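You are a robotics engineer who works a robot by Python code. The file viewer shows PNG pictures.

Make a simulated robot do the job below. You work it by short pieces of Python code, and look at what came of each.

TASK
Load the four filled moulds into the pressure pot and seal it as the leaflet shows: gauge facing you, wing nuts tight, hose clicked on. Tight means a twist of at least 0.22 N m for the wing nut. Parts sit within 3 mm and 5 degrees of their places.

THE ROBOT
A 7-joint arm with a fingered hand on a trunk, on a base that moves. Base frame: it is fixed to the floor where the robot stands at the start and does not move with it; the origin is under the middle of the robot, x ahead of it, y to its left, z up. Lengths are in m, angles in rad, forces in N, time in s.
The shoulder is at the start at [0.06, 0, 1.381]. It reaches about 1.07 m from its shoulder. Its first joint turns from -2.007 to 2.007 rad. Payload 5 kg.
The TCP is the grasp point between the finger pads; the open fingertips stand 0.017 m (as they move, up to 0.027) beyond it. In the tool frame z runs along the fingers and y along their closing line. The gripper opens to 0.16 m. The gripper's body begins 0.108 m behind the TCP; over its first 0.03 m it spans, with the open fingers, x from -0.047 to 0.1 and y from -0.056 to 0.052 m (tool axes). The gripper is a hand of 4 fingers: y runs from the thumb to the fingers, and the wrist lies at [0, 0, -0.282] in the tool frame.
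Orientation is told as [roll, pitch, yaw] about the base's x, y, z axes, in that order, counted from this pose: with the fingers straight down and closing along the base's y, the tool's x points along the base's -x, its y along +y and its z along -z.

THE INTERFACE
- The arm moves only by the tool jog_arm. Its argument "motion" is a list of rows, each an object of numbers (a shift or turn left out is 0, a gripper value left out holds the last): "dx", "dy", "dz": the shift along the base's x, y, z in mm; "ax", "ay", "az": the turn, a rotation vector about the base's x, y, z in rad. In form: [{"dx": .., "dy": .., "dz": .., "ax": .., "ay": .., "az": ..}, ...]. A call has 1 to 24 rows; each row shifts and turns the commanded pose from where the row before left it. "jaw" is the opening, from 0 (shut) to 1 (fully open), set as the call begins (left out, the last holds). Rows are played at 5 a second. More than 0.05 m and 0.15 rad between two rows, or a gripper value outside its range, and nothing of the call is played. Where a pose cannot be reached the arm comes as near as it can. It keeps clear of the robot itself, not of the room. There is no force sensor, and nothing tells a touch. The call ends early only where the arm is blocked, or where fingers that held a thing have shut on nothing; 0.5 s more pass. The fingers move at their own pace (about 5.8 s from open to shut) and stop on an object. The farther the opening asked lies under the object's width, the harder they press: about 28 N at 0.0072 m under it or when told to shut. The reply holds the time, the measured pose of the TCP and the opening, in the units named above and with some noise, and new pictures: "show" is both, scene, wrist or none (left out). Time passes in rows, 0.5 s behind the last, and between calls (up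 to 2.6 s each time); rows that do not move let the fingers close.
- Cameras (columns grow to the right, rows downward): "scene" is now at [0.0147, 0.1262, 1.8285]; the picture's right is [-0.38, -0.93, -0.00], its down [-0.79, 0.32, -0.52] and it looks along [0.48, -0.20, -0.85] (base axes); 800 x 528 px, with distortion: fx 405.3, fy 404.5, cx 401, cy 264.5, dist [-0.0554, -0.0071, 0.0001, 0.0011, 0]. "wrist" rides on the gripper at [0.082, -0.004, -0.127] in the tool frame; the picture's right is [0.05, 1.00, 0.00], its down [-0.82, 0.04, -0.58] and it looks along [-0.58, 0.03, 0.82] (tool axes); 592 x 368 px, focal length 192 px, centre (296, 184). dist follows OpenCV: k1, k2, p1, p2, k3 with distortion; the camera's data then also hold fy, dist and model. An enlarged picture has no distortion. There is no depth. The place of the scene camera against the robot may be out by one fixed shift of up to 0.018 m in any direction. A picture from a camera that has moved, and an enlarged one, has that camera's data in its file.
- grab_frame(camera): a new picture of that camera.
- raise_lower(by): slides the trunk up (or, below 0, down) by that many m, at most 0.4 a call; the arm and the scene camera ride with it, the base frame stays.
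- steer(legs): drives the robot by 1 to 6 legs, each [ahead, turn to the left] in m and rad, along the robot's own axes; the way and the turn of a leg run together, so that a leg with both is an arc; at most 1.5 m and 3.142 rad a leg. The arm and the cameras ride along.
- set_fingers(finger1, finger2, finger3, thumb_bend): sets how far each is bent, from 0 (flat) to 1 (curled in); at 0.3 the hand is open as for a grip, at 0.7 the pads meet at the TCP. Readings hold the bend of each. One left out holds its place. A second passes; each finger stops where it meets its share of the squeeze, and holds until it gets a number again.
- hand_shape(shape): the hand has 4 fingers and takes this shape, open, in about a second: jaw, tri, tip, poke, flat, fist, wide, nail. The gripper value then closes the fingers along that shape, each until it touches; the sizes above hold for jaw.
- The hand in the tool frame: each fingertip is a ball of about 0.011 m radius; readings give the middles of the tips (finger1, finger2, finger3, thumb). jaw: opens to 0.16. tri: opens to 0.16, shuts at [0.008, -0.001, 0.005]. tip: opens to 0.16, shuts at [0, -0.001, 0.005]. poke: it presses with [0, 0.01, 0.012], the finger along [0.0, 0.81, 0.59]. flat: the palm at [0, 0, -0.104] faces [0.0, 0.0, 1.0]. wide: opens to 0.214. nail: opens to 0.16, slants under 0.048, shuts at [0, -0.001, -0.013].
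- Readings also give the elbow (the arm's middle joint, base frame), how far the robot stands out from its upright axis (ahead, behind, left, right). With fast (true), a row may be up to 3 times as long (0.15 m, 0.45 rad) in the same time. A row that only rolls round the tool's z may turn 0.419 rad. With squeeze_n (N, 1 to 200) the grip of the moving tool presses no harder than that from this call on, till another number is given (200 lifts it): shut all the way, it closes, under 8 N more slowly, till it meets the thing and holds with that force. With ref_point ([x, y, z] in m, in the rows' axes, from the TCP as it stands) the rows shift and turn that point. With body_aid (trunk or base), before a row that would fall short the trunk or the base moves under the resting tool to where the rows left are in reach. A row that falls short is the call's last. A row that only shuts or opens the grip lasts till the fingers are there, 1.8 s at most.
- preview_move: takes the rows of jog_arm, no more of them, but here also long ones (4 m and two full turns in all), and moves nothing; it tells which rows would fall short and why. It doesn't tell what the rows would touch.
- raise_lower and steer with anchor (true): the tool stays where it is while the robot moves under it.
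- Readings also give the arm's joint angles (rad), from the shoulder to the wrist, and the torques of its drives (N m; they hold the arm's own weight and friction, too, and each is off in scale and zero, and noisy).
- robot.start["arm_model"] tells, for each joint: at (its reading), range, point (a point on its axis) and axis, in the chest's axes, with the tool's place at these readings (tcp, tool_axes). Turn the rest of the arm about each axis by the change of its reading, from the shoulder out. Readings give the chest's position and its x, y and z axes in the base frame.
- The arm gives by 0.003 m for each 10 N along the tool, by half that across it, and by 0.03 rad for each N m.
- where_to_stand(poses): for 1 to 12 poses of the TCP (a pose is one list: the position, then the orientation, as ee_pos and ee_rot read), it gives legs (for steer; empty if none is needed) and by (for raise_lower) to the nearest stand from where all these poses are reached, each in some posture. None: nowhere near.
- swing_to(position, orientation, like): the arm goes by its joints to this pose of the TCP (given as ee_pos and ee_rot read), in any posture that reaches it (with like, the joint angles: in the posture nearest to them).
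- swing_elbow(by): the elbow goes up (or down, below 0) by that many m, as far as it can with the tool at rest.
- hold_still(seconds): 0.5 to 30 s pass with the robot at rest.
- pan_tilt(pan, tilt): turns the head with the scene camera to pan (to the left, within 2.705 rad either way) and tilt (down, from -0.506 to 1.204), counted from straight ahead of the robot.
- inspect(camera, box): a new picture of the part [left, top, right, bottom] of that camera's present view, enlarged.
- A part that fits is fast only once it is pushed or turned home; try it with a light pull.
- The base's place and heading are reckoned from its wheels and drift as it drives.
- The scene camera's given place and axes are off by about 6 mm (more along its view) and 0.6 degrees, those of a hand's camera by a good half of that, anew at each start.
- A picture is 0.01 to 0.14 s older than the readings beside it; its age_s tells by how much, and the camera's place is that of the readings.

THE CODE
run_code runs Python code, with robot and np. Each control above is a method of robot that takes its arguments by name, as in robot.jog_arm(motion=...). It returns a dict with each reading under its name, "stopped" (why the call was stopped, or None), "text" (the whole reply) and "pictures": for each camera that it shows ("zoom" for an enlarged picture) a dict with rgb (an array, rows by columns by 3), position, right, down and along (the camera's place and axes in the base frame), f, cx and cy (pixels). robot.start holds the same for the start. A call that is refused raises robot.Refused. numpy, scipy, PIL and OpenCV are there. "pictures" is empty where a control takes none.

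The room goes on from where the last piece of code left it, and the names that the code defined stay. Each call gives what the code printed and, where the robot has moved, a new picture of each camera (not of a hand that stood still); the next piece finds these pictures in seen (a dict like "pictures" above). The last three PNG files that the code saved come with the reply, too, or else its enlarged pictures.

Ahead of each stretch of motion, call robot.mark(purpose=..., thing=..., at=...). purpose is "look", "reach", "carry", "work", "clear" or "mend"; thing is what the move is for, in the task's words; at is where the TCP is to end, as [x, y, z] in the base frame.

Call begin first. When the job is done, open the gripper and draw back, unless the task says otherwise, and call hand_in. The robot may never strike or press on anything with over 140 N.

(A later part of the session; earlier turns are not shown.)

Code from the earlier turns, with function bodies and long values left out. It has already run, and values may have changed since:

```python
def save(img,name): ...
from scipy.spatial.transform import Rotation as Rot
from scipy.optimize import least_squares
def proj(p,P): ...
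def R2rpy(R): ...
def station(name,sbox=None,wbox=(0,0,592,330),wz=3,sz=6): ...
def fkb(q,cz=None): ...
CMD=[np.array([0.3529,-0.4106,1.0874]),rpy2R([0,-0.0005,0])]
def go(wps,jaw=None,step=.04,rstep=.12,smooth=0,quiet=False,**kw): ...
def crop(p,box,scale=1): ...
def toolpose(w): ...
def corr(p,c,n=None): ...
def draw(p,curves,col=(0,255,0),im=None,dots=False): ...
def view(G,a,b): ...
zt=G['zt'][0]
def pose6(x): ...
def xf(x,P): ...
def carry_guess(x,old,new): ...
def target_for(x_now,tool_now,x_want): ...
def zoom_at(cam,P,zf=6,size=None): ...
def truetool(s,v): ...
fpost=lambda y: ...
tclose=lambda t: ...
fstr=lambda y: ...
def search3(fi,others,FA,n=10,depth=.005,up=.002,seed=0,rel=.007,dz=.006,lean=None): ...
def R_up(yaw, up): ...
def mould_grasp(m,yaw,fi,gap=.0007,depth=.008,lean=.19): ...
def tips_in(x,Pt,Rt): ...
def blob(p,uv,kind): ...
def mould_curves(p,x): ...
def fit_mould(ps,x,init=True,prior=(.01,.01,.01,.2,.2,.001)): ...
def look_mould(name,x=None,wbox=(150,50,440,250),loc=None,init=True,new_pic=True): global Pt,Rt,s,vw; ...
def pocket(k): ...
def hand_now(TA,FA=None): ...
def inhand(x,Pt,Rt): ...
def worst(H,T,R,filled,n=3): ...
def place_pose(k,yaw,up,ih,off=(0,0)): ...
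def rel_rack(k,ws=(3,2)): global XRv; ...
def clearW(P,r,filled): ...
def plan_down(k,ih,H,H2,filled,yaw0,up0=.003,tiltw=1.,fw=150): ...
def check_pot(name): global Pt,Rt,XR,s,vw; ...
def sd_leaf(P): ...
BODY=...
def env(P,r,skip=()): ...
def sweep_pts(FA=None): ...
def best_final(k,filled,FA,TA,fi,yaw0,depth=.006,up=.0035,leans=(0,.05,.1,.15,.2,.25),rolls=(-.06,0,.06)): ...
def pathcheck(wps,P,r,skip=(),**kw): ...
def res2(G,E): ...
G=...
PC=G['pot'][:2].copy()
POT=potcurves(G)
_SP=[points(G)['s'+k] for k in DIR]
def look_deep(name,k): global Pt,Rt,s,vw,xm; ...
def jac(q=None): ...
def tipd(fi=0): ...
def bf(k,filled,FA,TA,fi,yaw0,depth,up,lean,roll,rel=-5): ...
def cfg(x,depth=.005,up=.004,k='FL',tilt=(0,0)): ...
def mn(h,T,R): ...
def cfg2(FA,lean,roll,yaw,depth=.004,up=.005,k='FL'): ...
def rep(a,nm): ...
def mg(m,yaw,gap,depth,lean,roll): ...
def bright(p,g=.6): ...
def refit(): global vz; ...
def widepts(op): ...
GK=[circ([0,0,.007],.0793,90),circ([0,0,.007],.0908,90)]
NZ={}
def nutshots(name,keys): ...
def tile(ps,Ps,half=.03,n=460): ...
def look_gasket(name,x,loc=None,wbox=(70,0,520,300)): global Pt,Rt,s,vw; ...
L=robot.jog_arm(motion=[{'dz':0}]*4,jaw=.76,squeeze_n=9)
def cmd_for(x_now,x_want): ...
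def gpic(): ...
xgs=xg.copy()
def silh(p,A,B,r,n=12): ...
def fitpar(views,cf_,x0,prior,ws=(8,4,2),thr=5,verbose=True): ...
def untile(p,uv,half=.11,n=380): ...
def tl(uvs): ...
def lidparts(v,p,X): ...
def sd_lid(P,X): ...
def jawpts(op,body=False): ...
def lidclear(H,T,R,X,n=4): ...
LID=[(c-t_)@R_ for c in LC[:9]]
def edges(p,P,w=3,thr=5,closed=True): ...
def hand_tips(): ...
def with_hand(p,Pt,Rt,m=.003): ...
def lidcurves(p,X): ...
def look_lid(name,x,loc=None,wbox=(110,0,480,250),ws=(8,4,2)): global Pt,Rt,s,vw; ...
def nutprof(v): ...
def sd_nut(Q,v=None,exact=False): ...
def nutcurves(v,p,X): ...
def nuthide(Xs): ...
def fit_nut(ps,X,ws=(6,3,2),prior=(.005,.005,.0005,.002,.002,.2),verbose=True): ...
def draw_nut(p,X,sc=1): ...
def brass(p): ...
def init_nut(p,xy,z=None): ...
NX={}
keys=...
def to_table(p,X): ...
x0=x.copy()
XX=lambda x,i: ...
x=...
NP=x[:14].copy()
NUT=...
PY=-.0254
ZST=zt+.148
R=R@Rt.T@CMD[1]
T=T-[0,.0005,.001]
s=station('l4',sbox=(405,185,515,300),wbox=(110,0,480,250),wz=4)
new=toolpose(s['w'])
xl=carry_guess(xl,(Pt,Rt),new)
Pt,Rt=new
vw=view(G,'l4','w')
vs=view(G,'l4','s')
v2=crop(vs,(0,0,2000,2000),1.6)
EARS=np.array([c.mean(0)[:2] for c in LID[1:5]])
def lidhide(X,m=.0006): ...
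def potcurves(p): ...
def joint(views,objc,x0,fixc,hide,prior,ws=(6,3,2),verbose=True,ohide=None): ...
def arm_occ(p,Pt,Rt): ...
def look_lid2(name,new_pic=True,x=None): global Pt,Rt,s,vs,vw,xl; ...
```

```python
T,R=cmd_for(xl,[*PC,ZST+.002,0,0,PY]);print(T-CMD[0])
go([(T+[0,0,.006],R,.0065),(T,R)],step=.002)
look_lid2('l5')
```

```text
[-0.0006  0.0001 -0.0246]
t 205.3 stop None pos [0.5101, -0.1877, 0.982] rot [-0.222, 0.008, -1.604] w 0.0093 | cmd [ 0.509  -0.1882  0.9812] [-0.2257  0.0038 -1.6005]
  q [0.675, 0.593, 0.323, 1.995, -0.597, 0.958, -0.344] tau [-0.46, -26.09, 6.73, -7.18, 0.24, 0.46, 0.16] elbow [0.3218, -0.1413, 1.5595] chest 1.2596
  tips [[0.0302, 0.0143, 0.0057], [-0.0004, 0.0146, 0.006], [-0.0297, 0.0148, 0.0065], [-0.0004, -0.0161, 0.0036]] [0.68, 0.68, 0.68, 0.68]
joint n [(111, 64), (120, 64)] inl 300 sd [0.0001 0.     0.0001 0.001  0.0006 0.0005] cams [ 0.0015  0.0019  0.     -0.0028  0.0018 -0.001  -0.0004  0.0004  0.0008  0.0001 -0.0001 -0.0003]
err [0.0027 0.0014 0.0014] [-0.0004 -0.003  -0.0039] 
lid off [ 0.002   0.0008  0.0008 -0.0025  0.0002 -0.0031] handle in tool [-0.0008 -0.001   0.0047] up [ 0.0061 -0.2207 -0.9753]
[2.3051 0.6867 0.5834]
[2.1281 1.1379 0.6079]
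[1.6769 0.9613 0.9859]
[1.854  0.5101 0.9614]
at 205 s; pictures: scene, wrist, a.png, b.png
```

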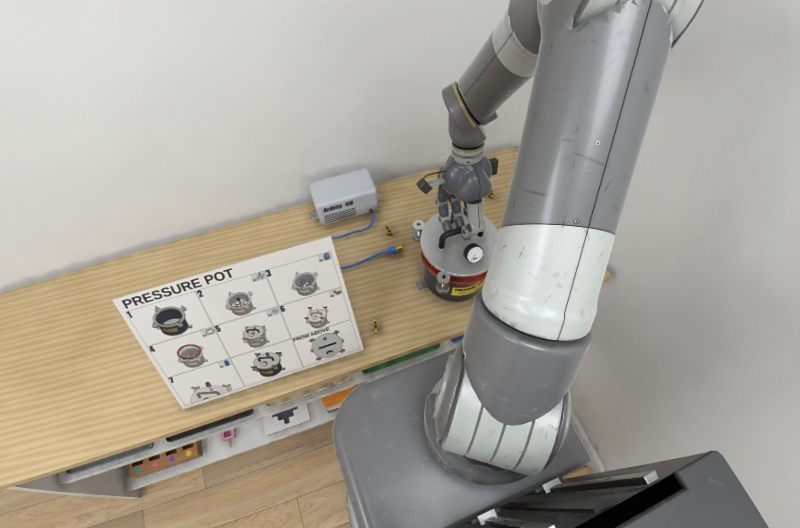

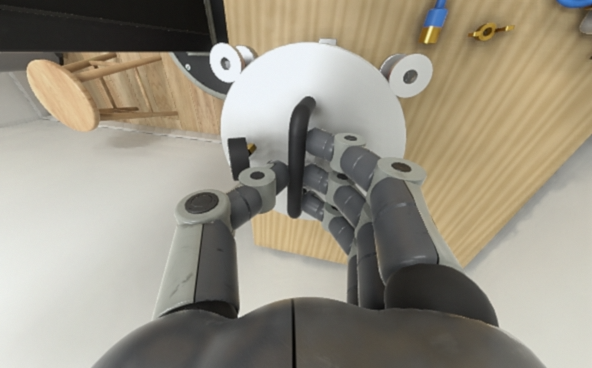

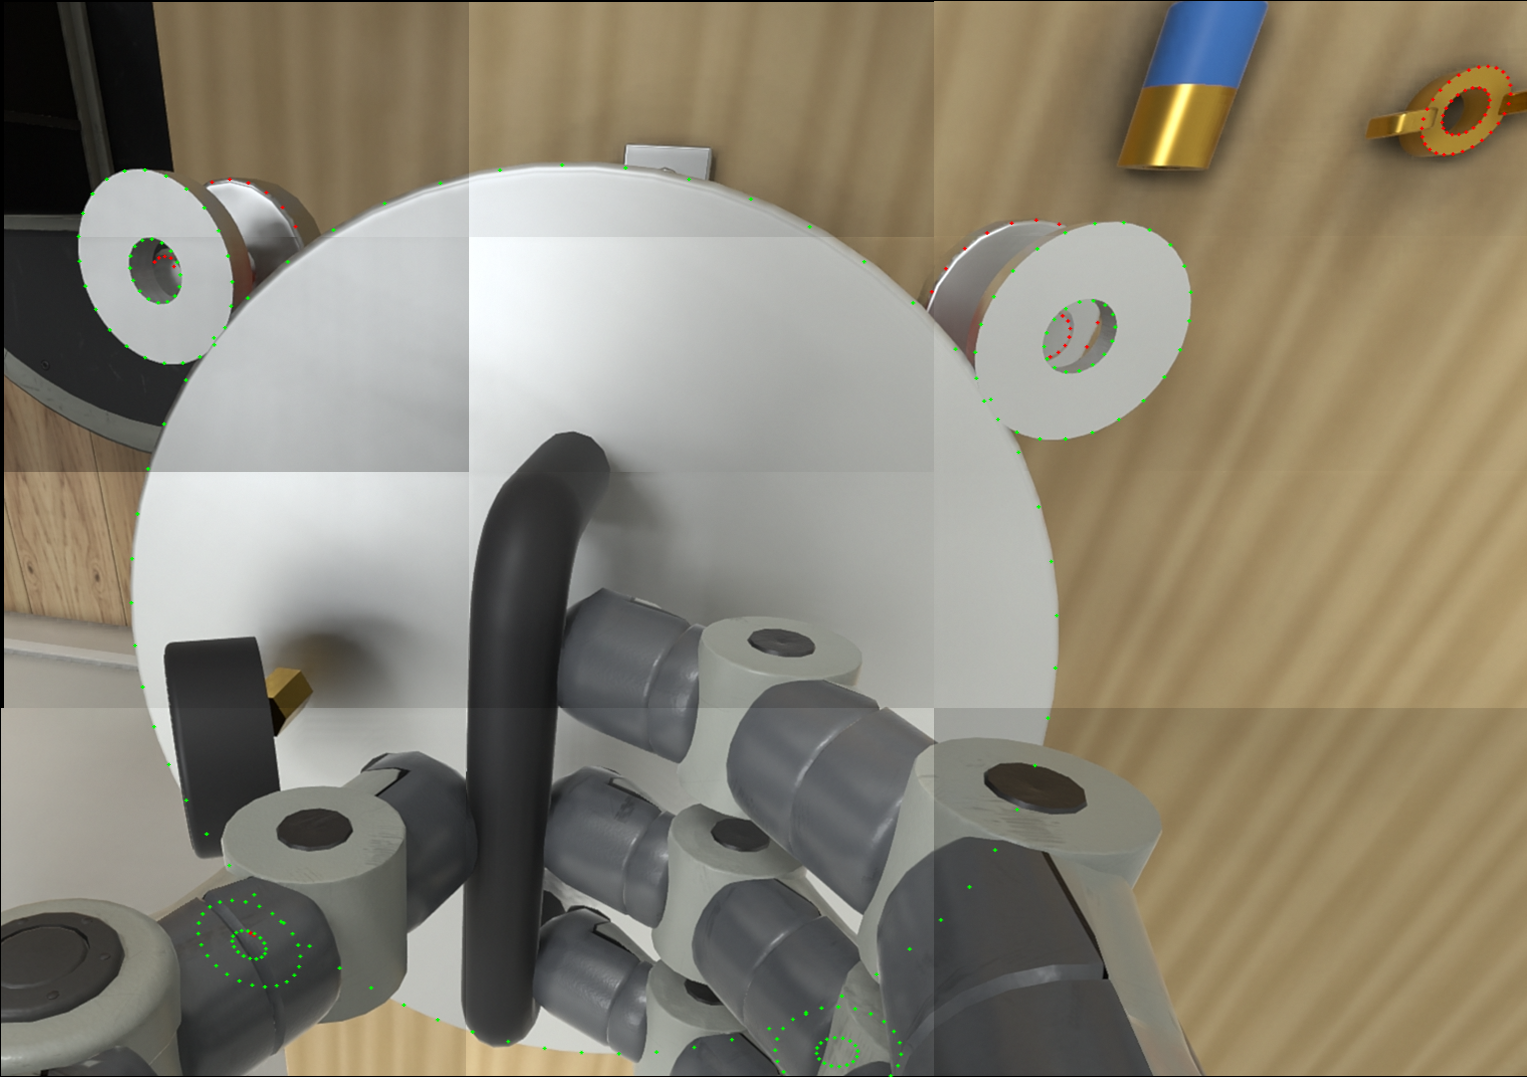

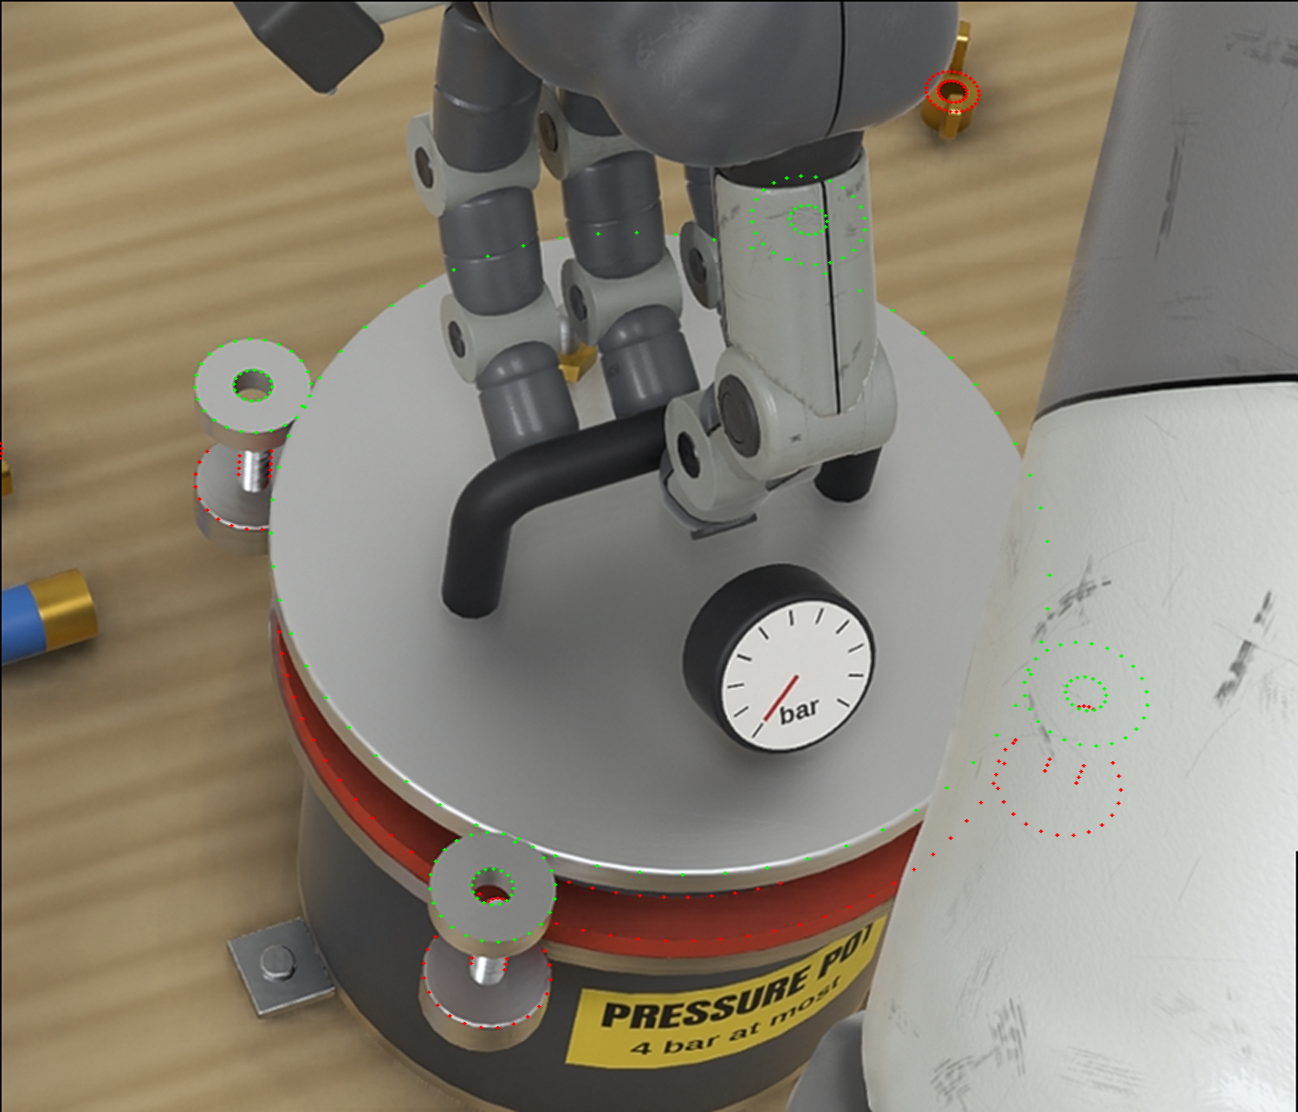

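```python
T,R=cmd_for(xl,[*PC,ZST+.0006,0,0,PY]);print(T-CMD[0])
go([(T,R)],step=.003)
look_lid2('l6')
```

```text
[-0.002  -0.0009 -0.0002]
t 206.1 stop None pos [0.5081, -0.1897, 0.9829] rot [-0.221, 0.006, -1.603] w 0.0093 | cmd [ 0.507  -0.1891  0.981 ] [-0.2256  0.0064 -1.5974]
  q [0.679, 0.59, 0.323, 1.998, -0.597, 0.956, -0.347] tau [-0.47, -25.78, 6.58, -7.44, 0.26, 0.51, 0.25] elbow [0.3189, -0.1436, 1.5601] chest 1.2596
  tips [[0.0302, 0.0143, 0.0057], [-0.0004, 0.0146, 0.006], [-0.03, 0.0153, 0.0046], [-0.0004, -0.0161, 0.0036]] [0.68, 0.68, 0.68, 0.68]
joint n [(113, 66), (121, 68)] inl 297 sd [0.0001 0.     0.0001 0.001  0.0006 0.0005] cams [ 0.001   0.0003  0.0002 -0.0037  0.0017 -0.0014 -0.0004  0.0003  0.0009  0.0001 -0.0001 -0.0001]
err [0.0033 0.0005 0.0021] [-0.0031 -0.0039 -0.0061] 
lid off [ 0.0009 -0.001   0.0014 -0.0034 -0.0065 -0.0031] handle in tool [-0.0008 -0.001   0.0047] up [ 0.0066 -0.2262 -0.9741]
[ 1.1738 -1.1388  1.602 ]
[ 0.9999 -0.6902  0.628 ]
[ 0.5481 -0.8664  1.1096]
[ 0.722  -1.315   2.0836]
at 206 s; pictures: scene, wrist, a.png, b.png
```

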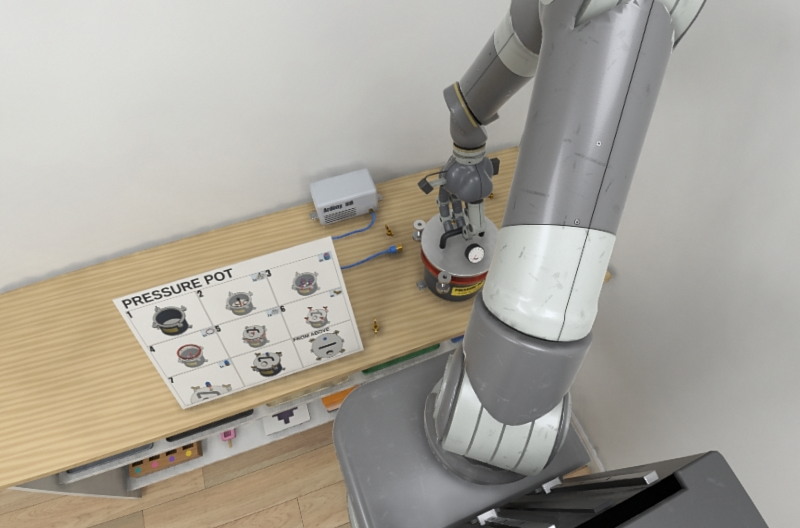

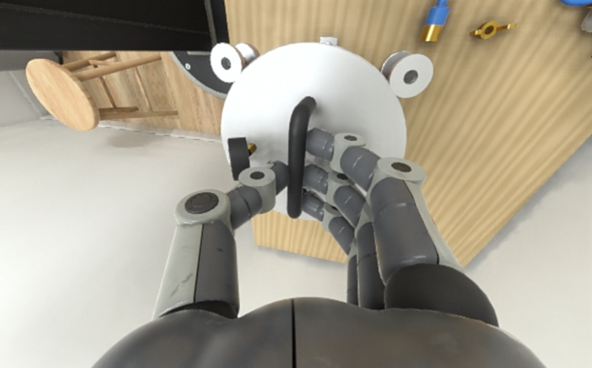

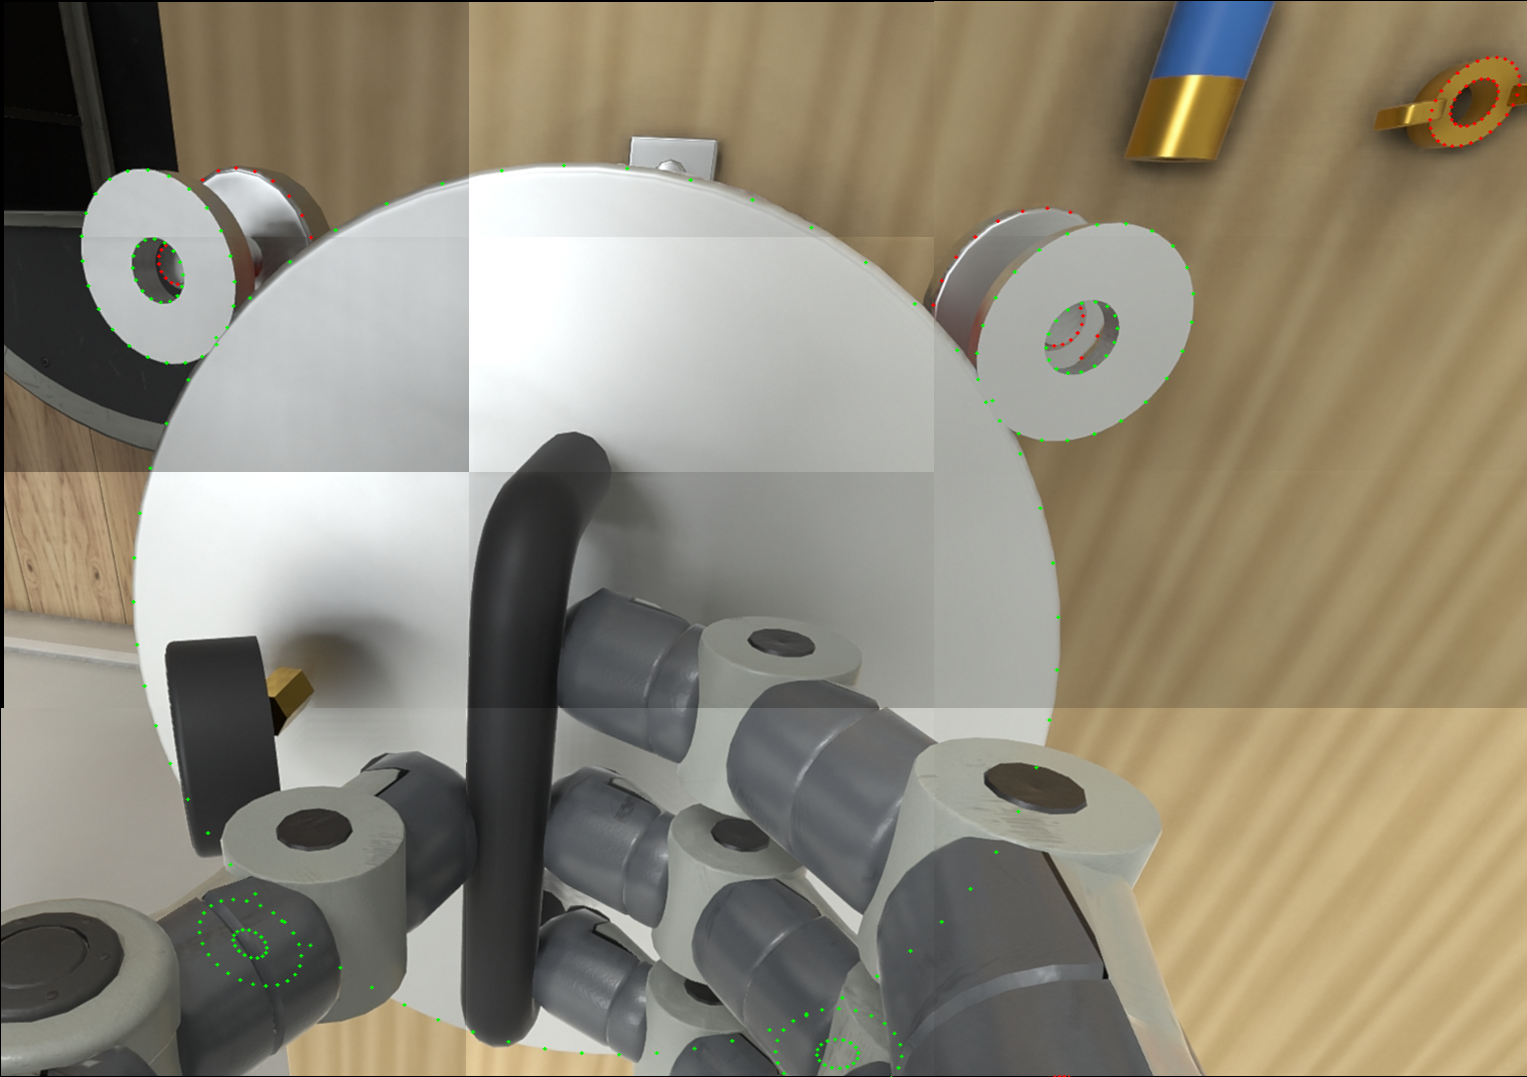

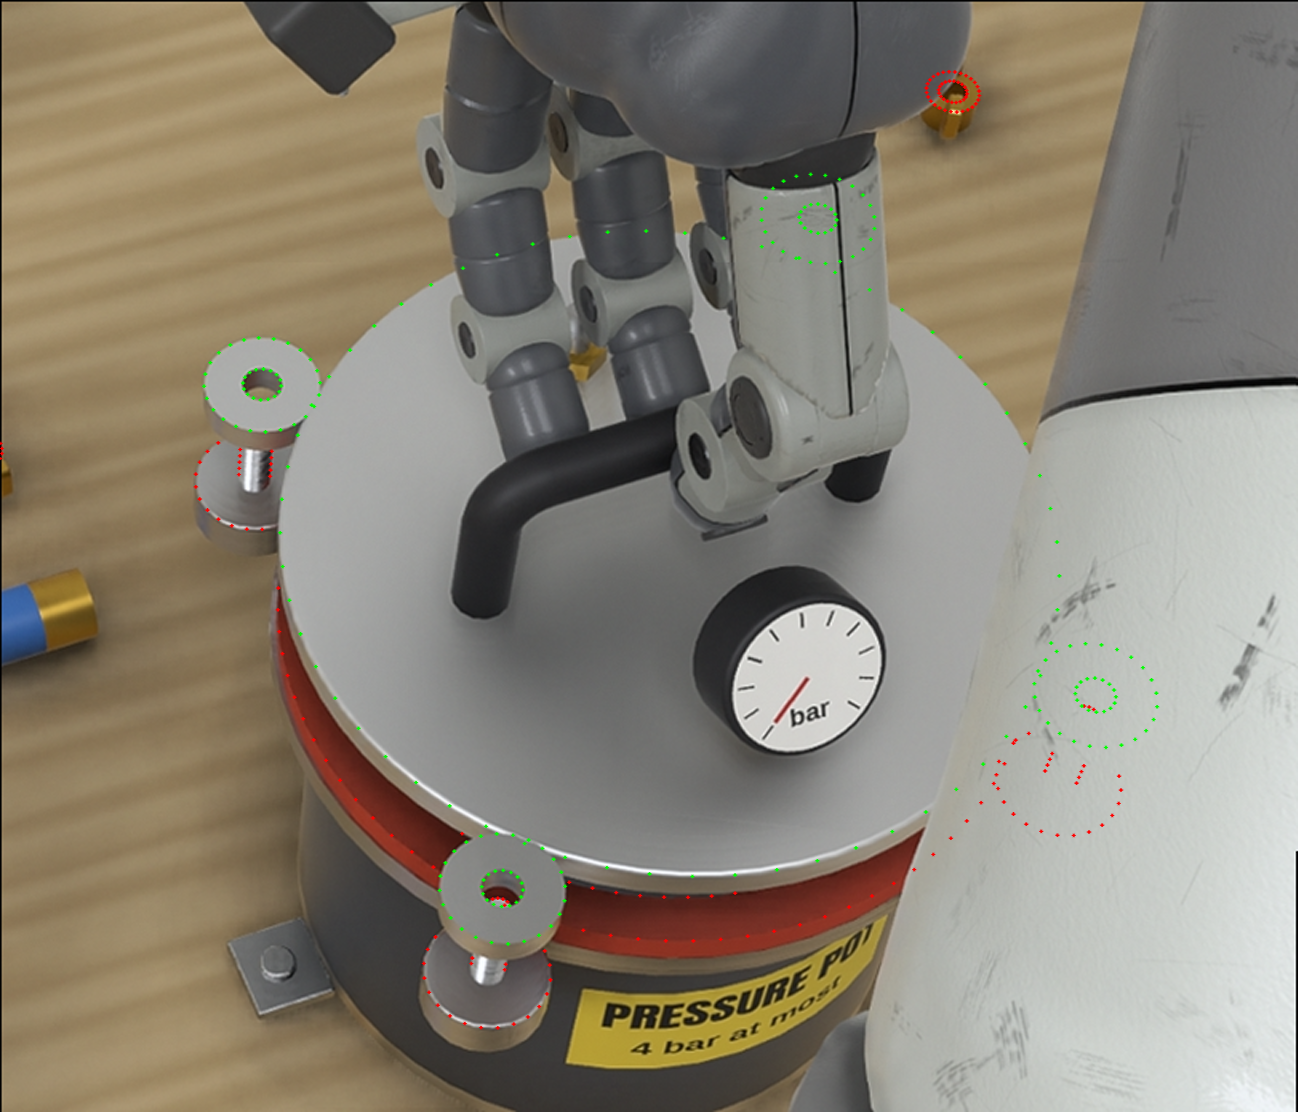

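```python
go([(CMD[0]+[-.0008,.0007,-.001],None),(CMD[0]+[-.001,.0008,-.004],None)],step=.0012)
look_lid2('l7')
```

```text
t 208.1 stop None pos [0.5062, -0.1881, 0.9793] rot [-0.227, 0.009, -1.601] w 0.0093 | cmd [ 0.506  -0.1883  0.977 ] [-0.2256  0.0064 -1.5974]
  q [0.677, 0.597, 0.319, 2.002, -0.597, 0.953, -0.346] tau [0.28, -25.37, 6.08, -5.86, 0.64, 0.83, 0.32] elbow [0.3247, -0.1453, 1.5605] chest 1.2596
  tips [[0.0302, 0.0143, 0.0057], [-0.0004, 0.0146, 0.006], [-0.03, 0.0153, 0.0046], [-0.0004, -0.0161, 0.0036]] [0.68, 0.68, 0.68, 0.68]
joint n [(110, 64), (115, 65)] inl 291 sd [0.0001 0.0001 0.0002 0.0009 0.0006 0.0007] cams [ 0.0015  0.0022  0.0002 -0.0011  0.0019 -0.0012 -0.0004  0.0004  0.0011  0.0001 -0.0001 -0.0002]
err [0.0018 0.0008 0.002 ] [ 0.0004  0.0025 -0.005 ] 
lid off [-0.0012  0.0001 -0.0027 -0.0024 -0.0158 -0.0004] handle in tool [-0.0008 -0.001   0.0047] up [ 0.0086 -0.2416 -0.9703]
[-1.0564  0.1742 -1.6979]
[-1.2256  0.2226 -4.0514]
[-1.2792  0.035  -3.7547]
[-1.11   -0.0134 -1.4012]
at 208 s; pictures: scene, wrist, a.png, b.png
```

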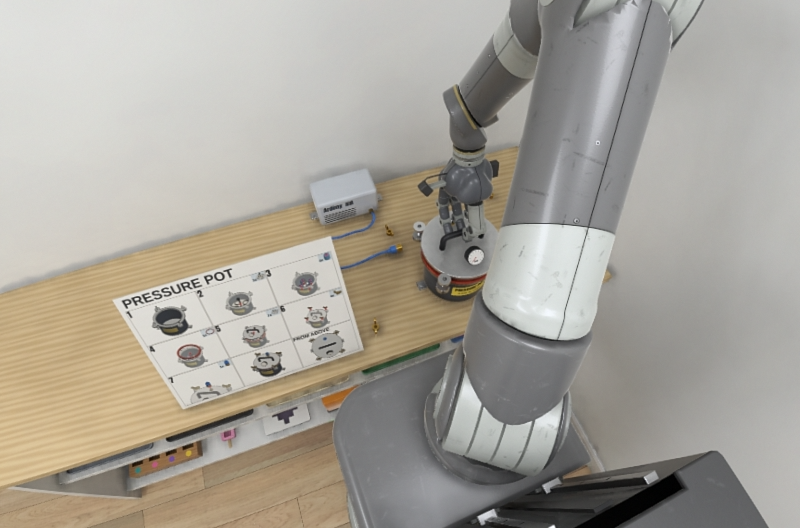

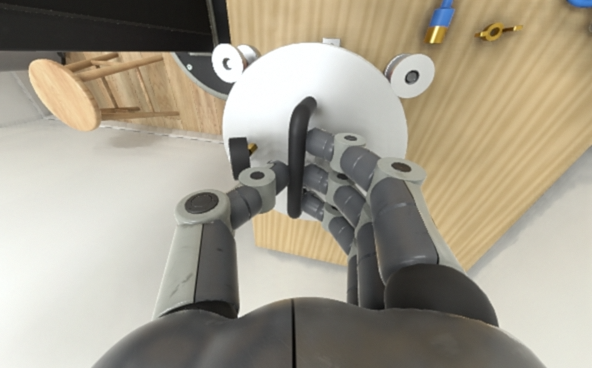

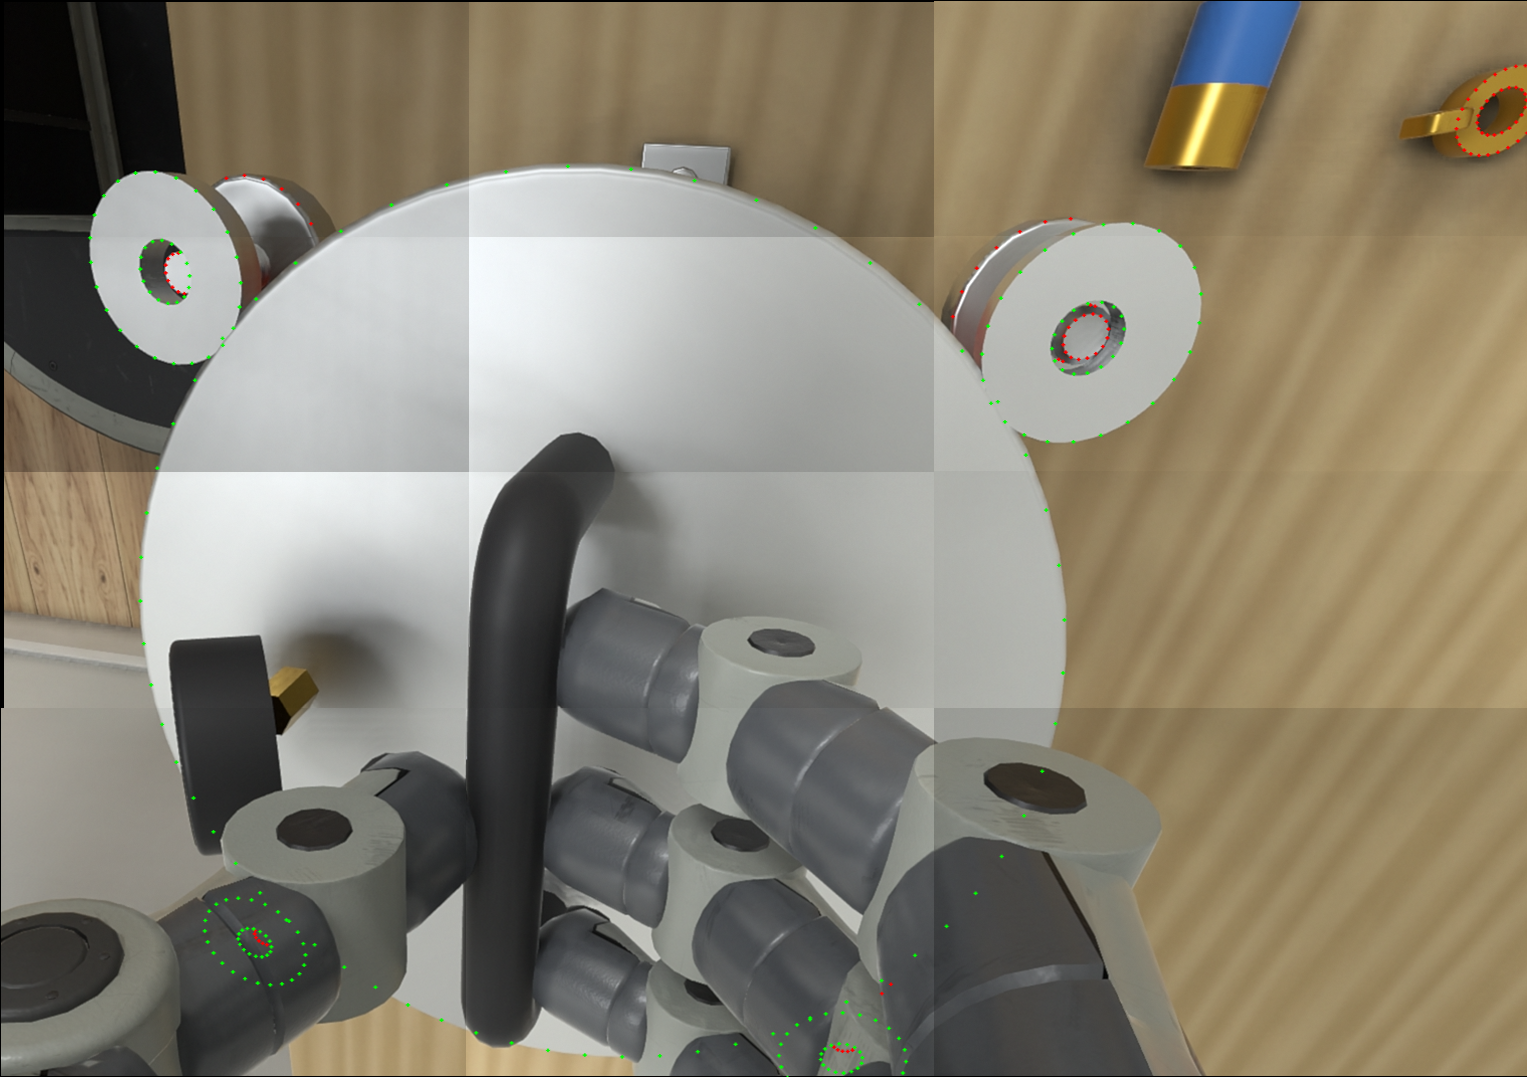

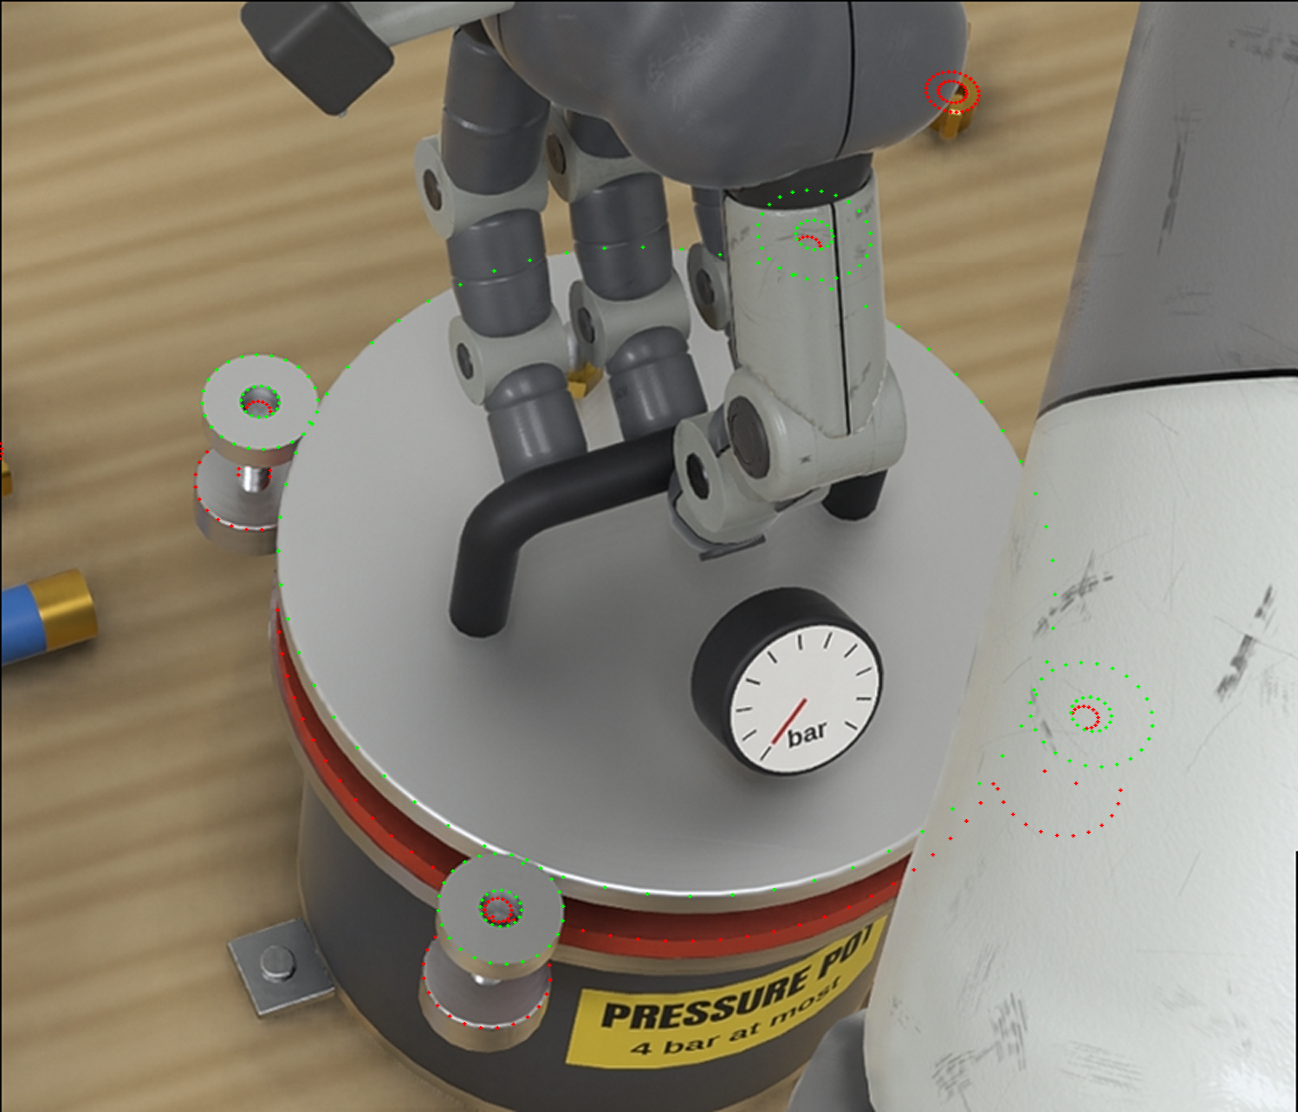

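```python
T,R=cmd_for(xl,[PC[0]-.0004,PC[1],ZST-.010,0,.004,PY]);print(T-CMD[0])
go([(T+[0,0,.006],R),(T,R)],step=.002,rstep=.012)
look_lid2('l8')
```

```text
[ 0.0018 -0.0002 -0.0073]
t 209.5 stop None pos [0.5065, -0.1887, 0.9721] rot [-0.248, 0.013, -1.601] w 0.0093 | cmd [ 0.5078 -0.1885  0.9697] [-0.2455  0.0082 -1.5971]
  q [0.665, 0.627, 0.311, 1.977, -0.607, 0.972, -0.347] tau [-0.4, -24.92, 6.75, -6.72, 0.35, 0.57, 0.24] elbow [0.3326, -0.1524, 1.5522] chest 1.2596
  tips [[0.0302, 0.0143, 0.0057], [-0.0004, 0.0146, 0.006], [-0.03, 0.0153, 0.0046], [-0.0004, -0.0161, 0.0036]] [0.68, 0.68, 0.68, 0.68]
joint n [(107, 54), (110, 79)] inl 257 sd [0.     0.     0.0001 0.001  0.0006 0.0004] cams [ 0.001   0.001   0.0004 -0.0037  0.0006 -0.0004 -0.0004  0.0004  0.0009  0.0001 -0.     -0.0002]
err [0.0014 0.0005 0.0018] [ 0.0008  0.003  -0.0047] 
lid off [-0.0013 -0.0001 -0.0102  0.0027  0.0123 -0.0001] handle in tool [-0.0008 -0.001   0.0047] up [ 0.0066 -0.234  -0.9722]
[ -1.1565   0.0153 -10.9525]
[-1.3342  0.0279 -9.1263]
[-1.3514 -0.1605 -9.4815]
[ -1.1738  -0.1731 -11.3077]
at 209 s; pictures: scene, wrist, a.png, b.png
```

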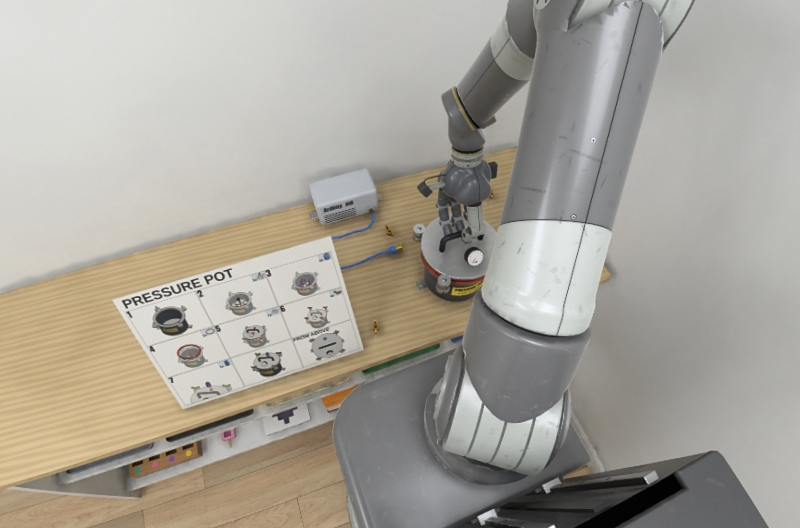

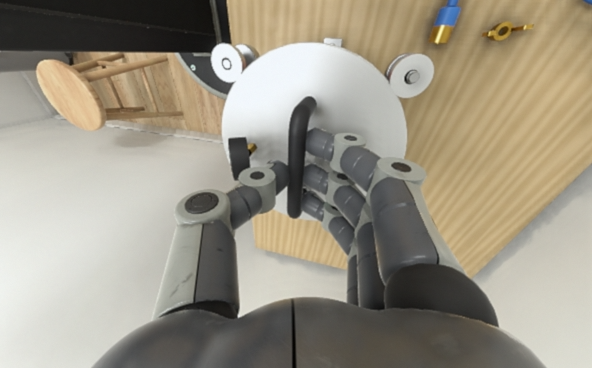

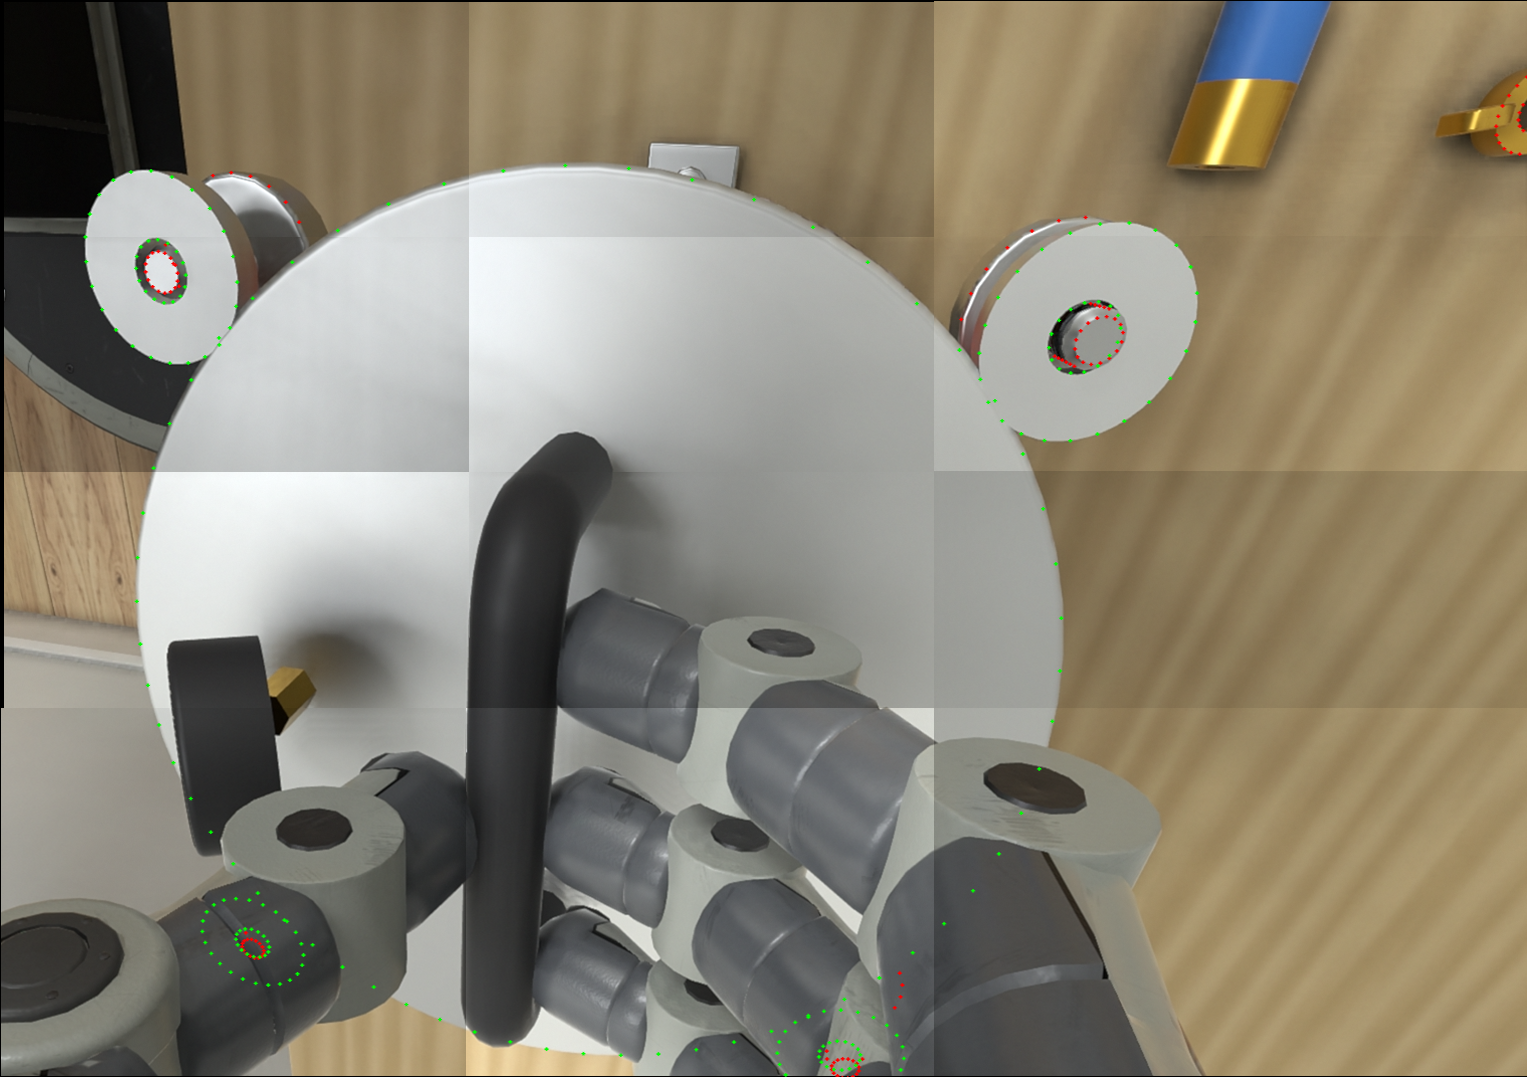

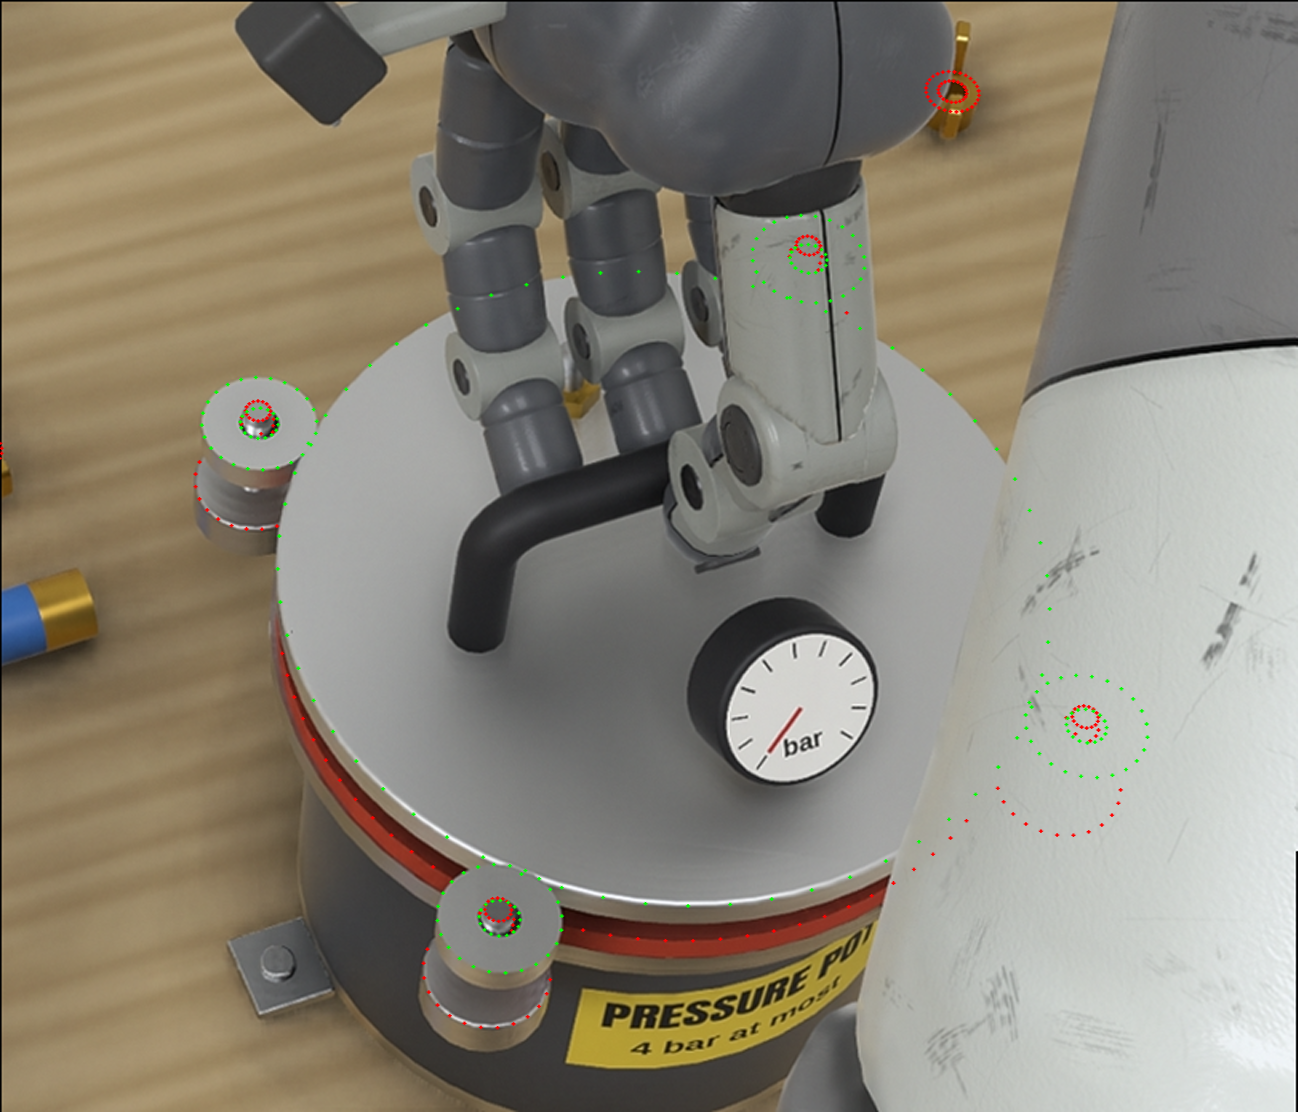

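```python
T,R=cmd_for(xl,[PC[0]-.0003,PC[1],ZST-.0228,0,.004,PY]);print(T-CMD[0])
go([(T+[0,0,.009],R,.004),(T,R)],step=.0025)
look_lid2('l9')
```

```text
[ 0.0005  0.0003 -0.0126]
t 210.9 stop None pos [0.5083, -0.189, 0.9599] rot [-0.239, 0.009, -1.601] w 0.0095 | cmd [ 0.5084 -0.1883  0.9572] [-0.2371  0.0058 -1.5969]
  q [0.656, 0.644, 0.302, 1.983, -0.607, 0.935, -0.323] tau [-0.81, -23.11, 5.54, -6.37, 0.29, -0.11, 0.28] elbow [0.3347, -0.1547, 1.5478] chest 1.2597
  tips [[0.0302, 0.0143, 0.0057], [0.0001, 0.0139, 0.0057], [-0.03, 0.0153, 0.0046], [0.0002, -0.017, 0.0042]] [0.68, 0.68, 0.68, 0.68]
joint n [(101, 62), (103, 63)] inl 255 sd [0.     0.     0.0001 0.0017 0.0009 0.0003] cams [ 0.0005  0.0004 -0.0009  0.0016  0.0021 -0.0004  0.0001  0.      0.0001  0.      0.      0.    ]
err [0.0013 0.0007 0.0038] [ 0.0029  0.0045 -0.0056] 
lid off [-0.0004  0.0003 -0.0204  0.0009  0.0022 -0.0015] handle in tool [-0.0007 -0.0013  0.0043] up [ 0.0077 -0.2373 -0.9714]
[ -0.1978   0.3483 -20.476 ]
[ -0.3811   0.5636 -20.1541]
[ -0.5967   0.3801 -20.2816]
[ -0.4135   0.1648 -20.6035]
at 211 s; pictures: scene, wrist, a.png, b.png
```

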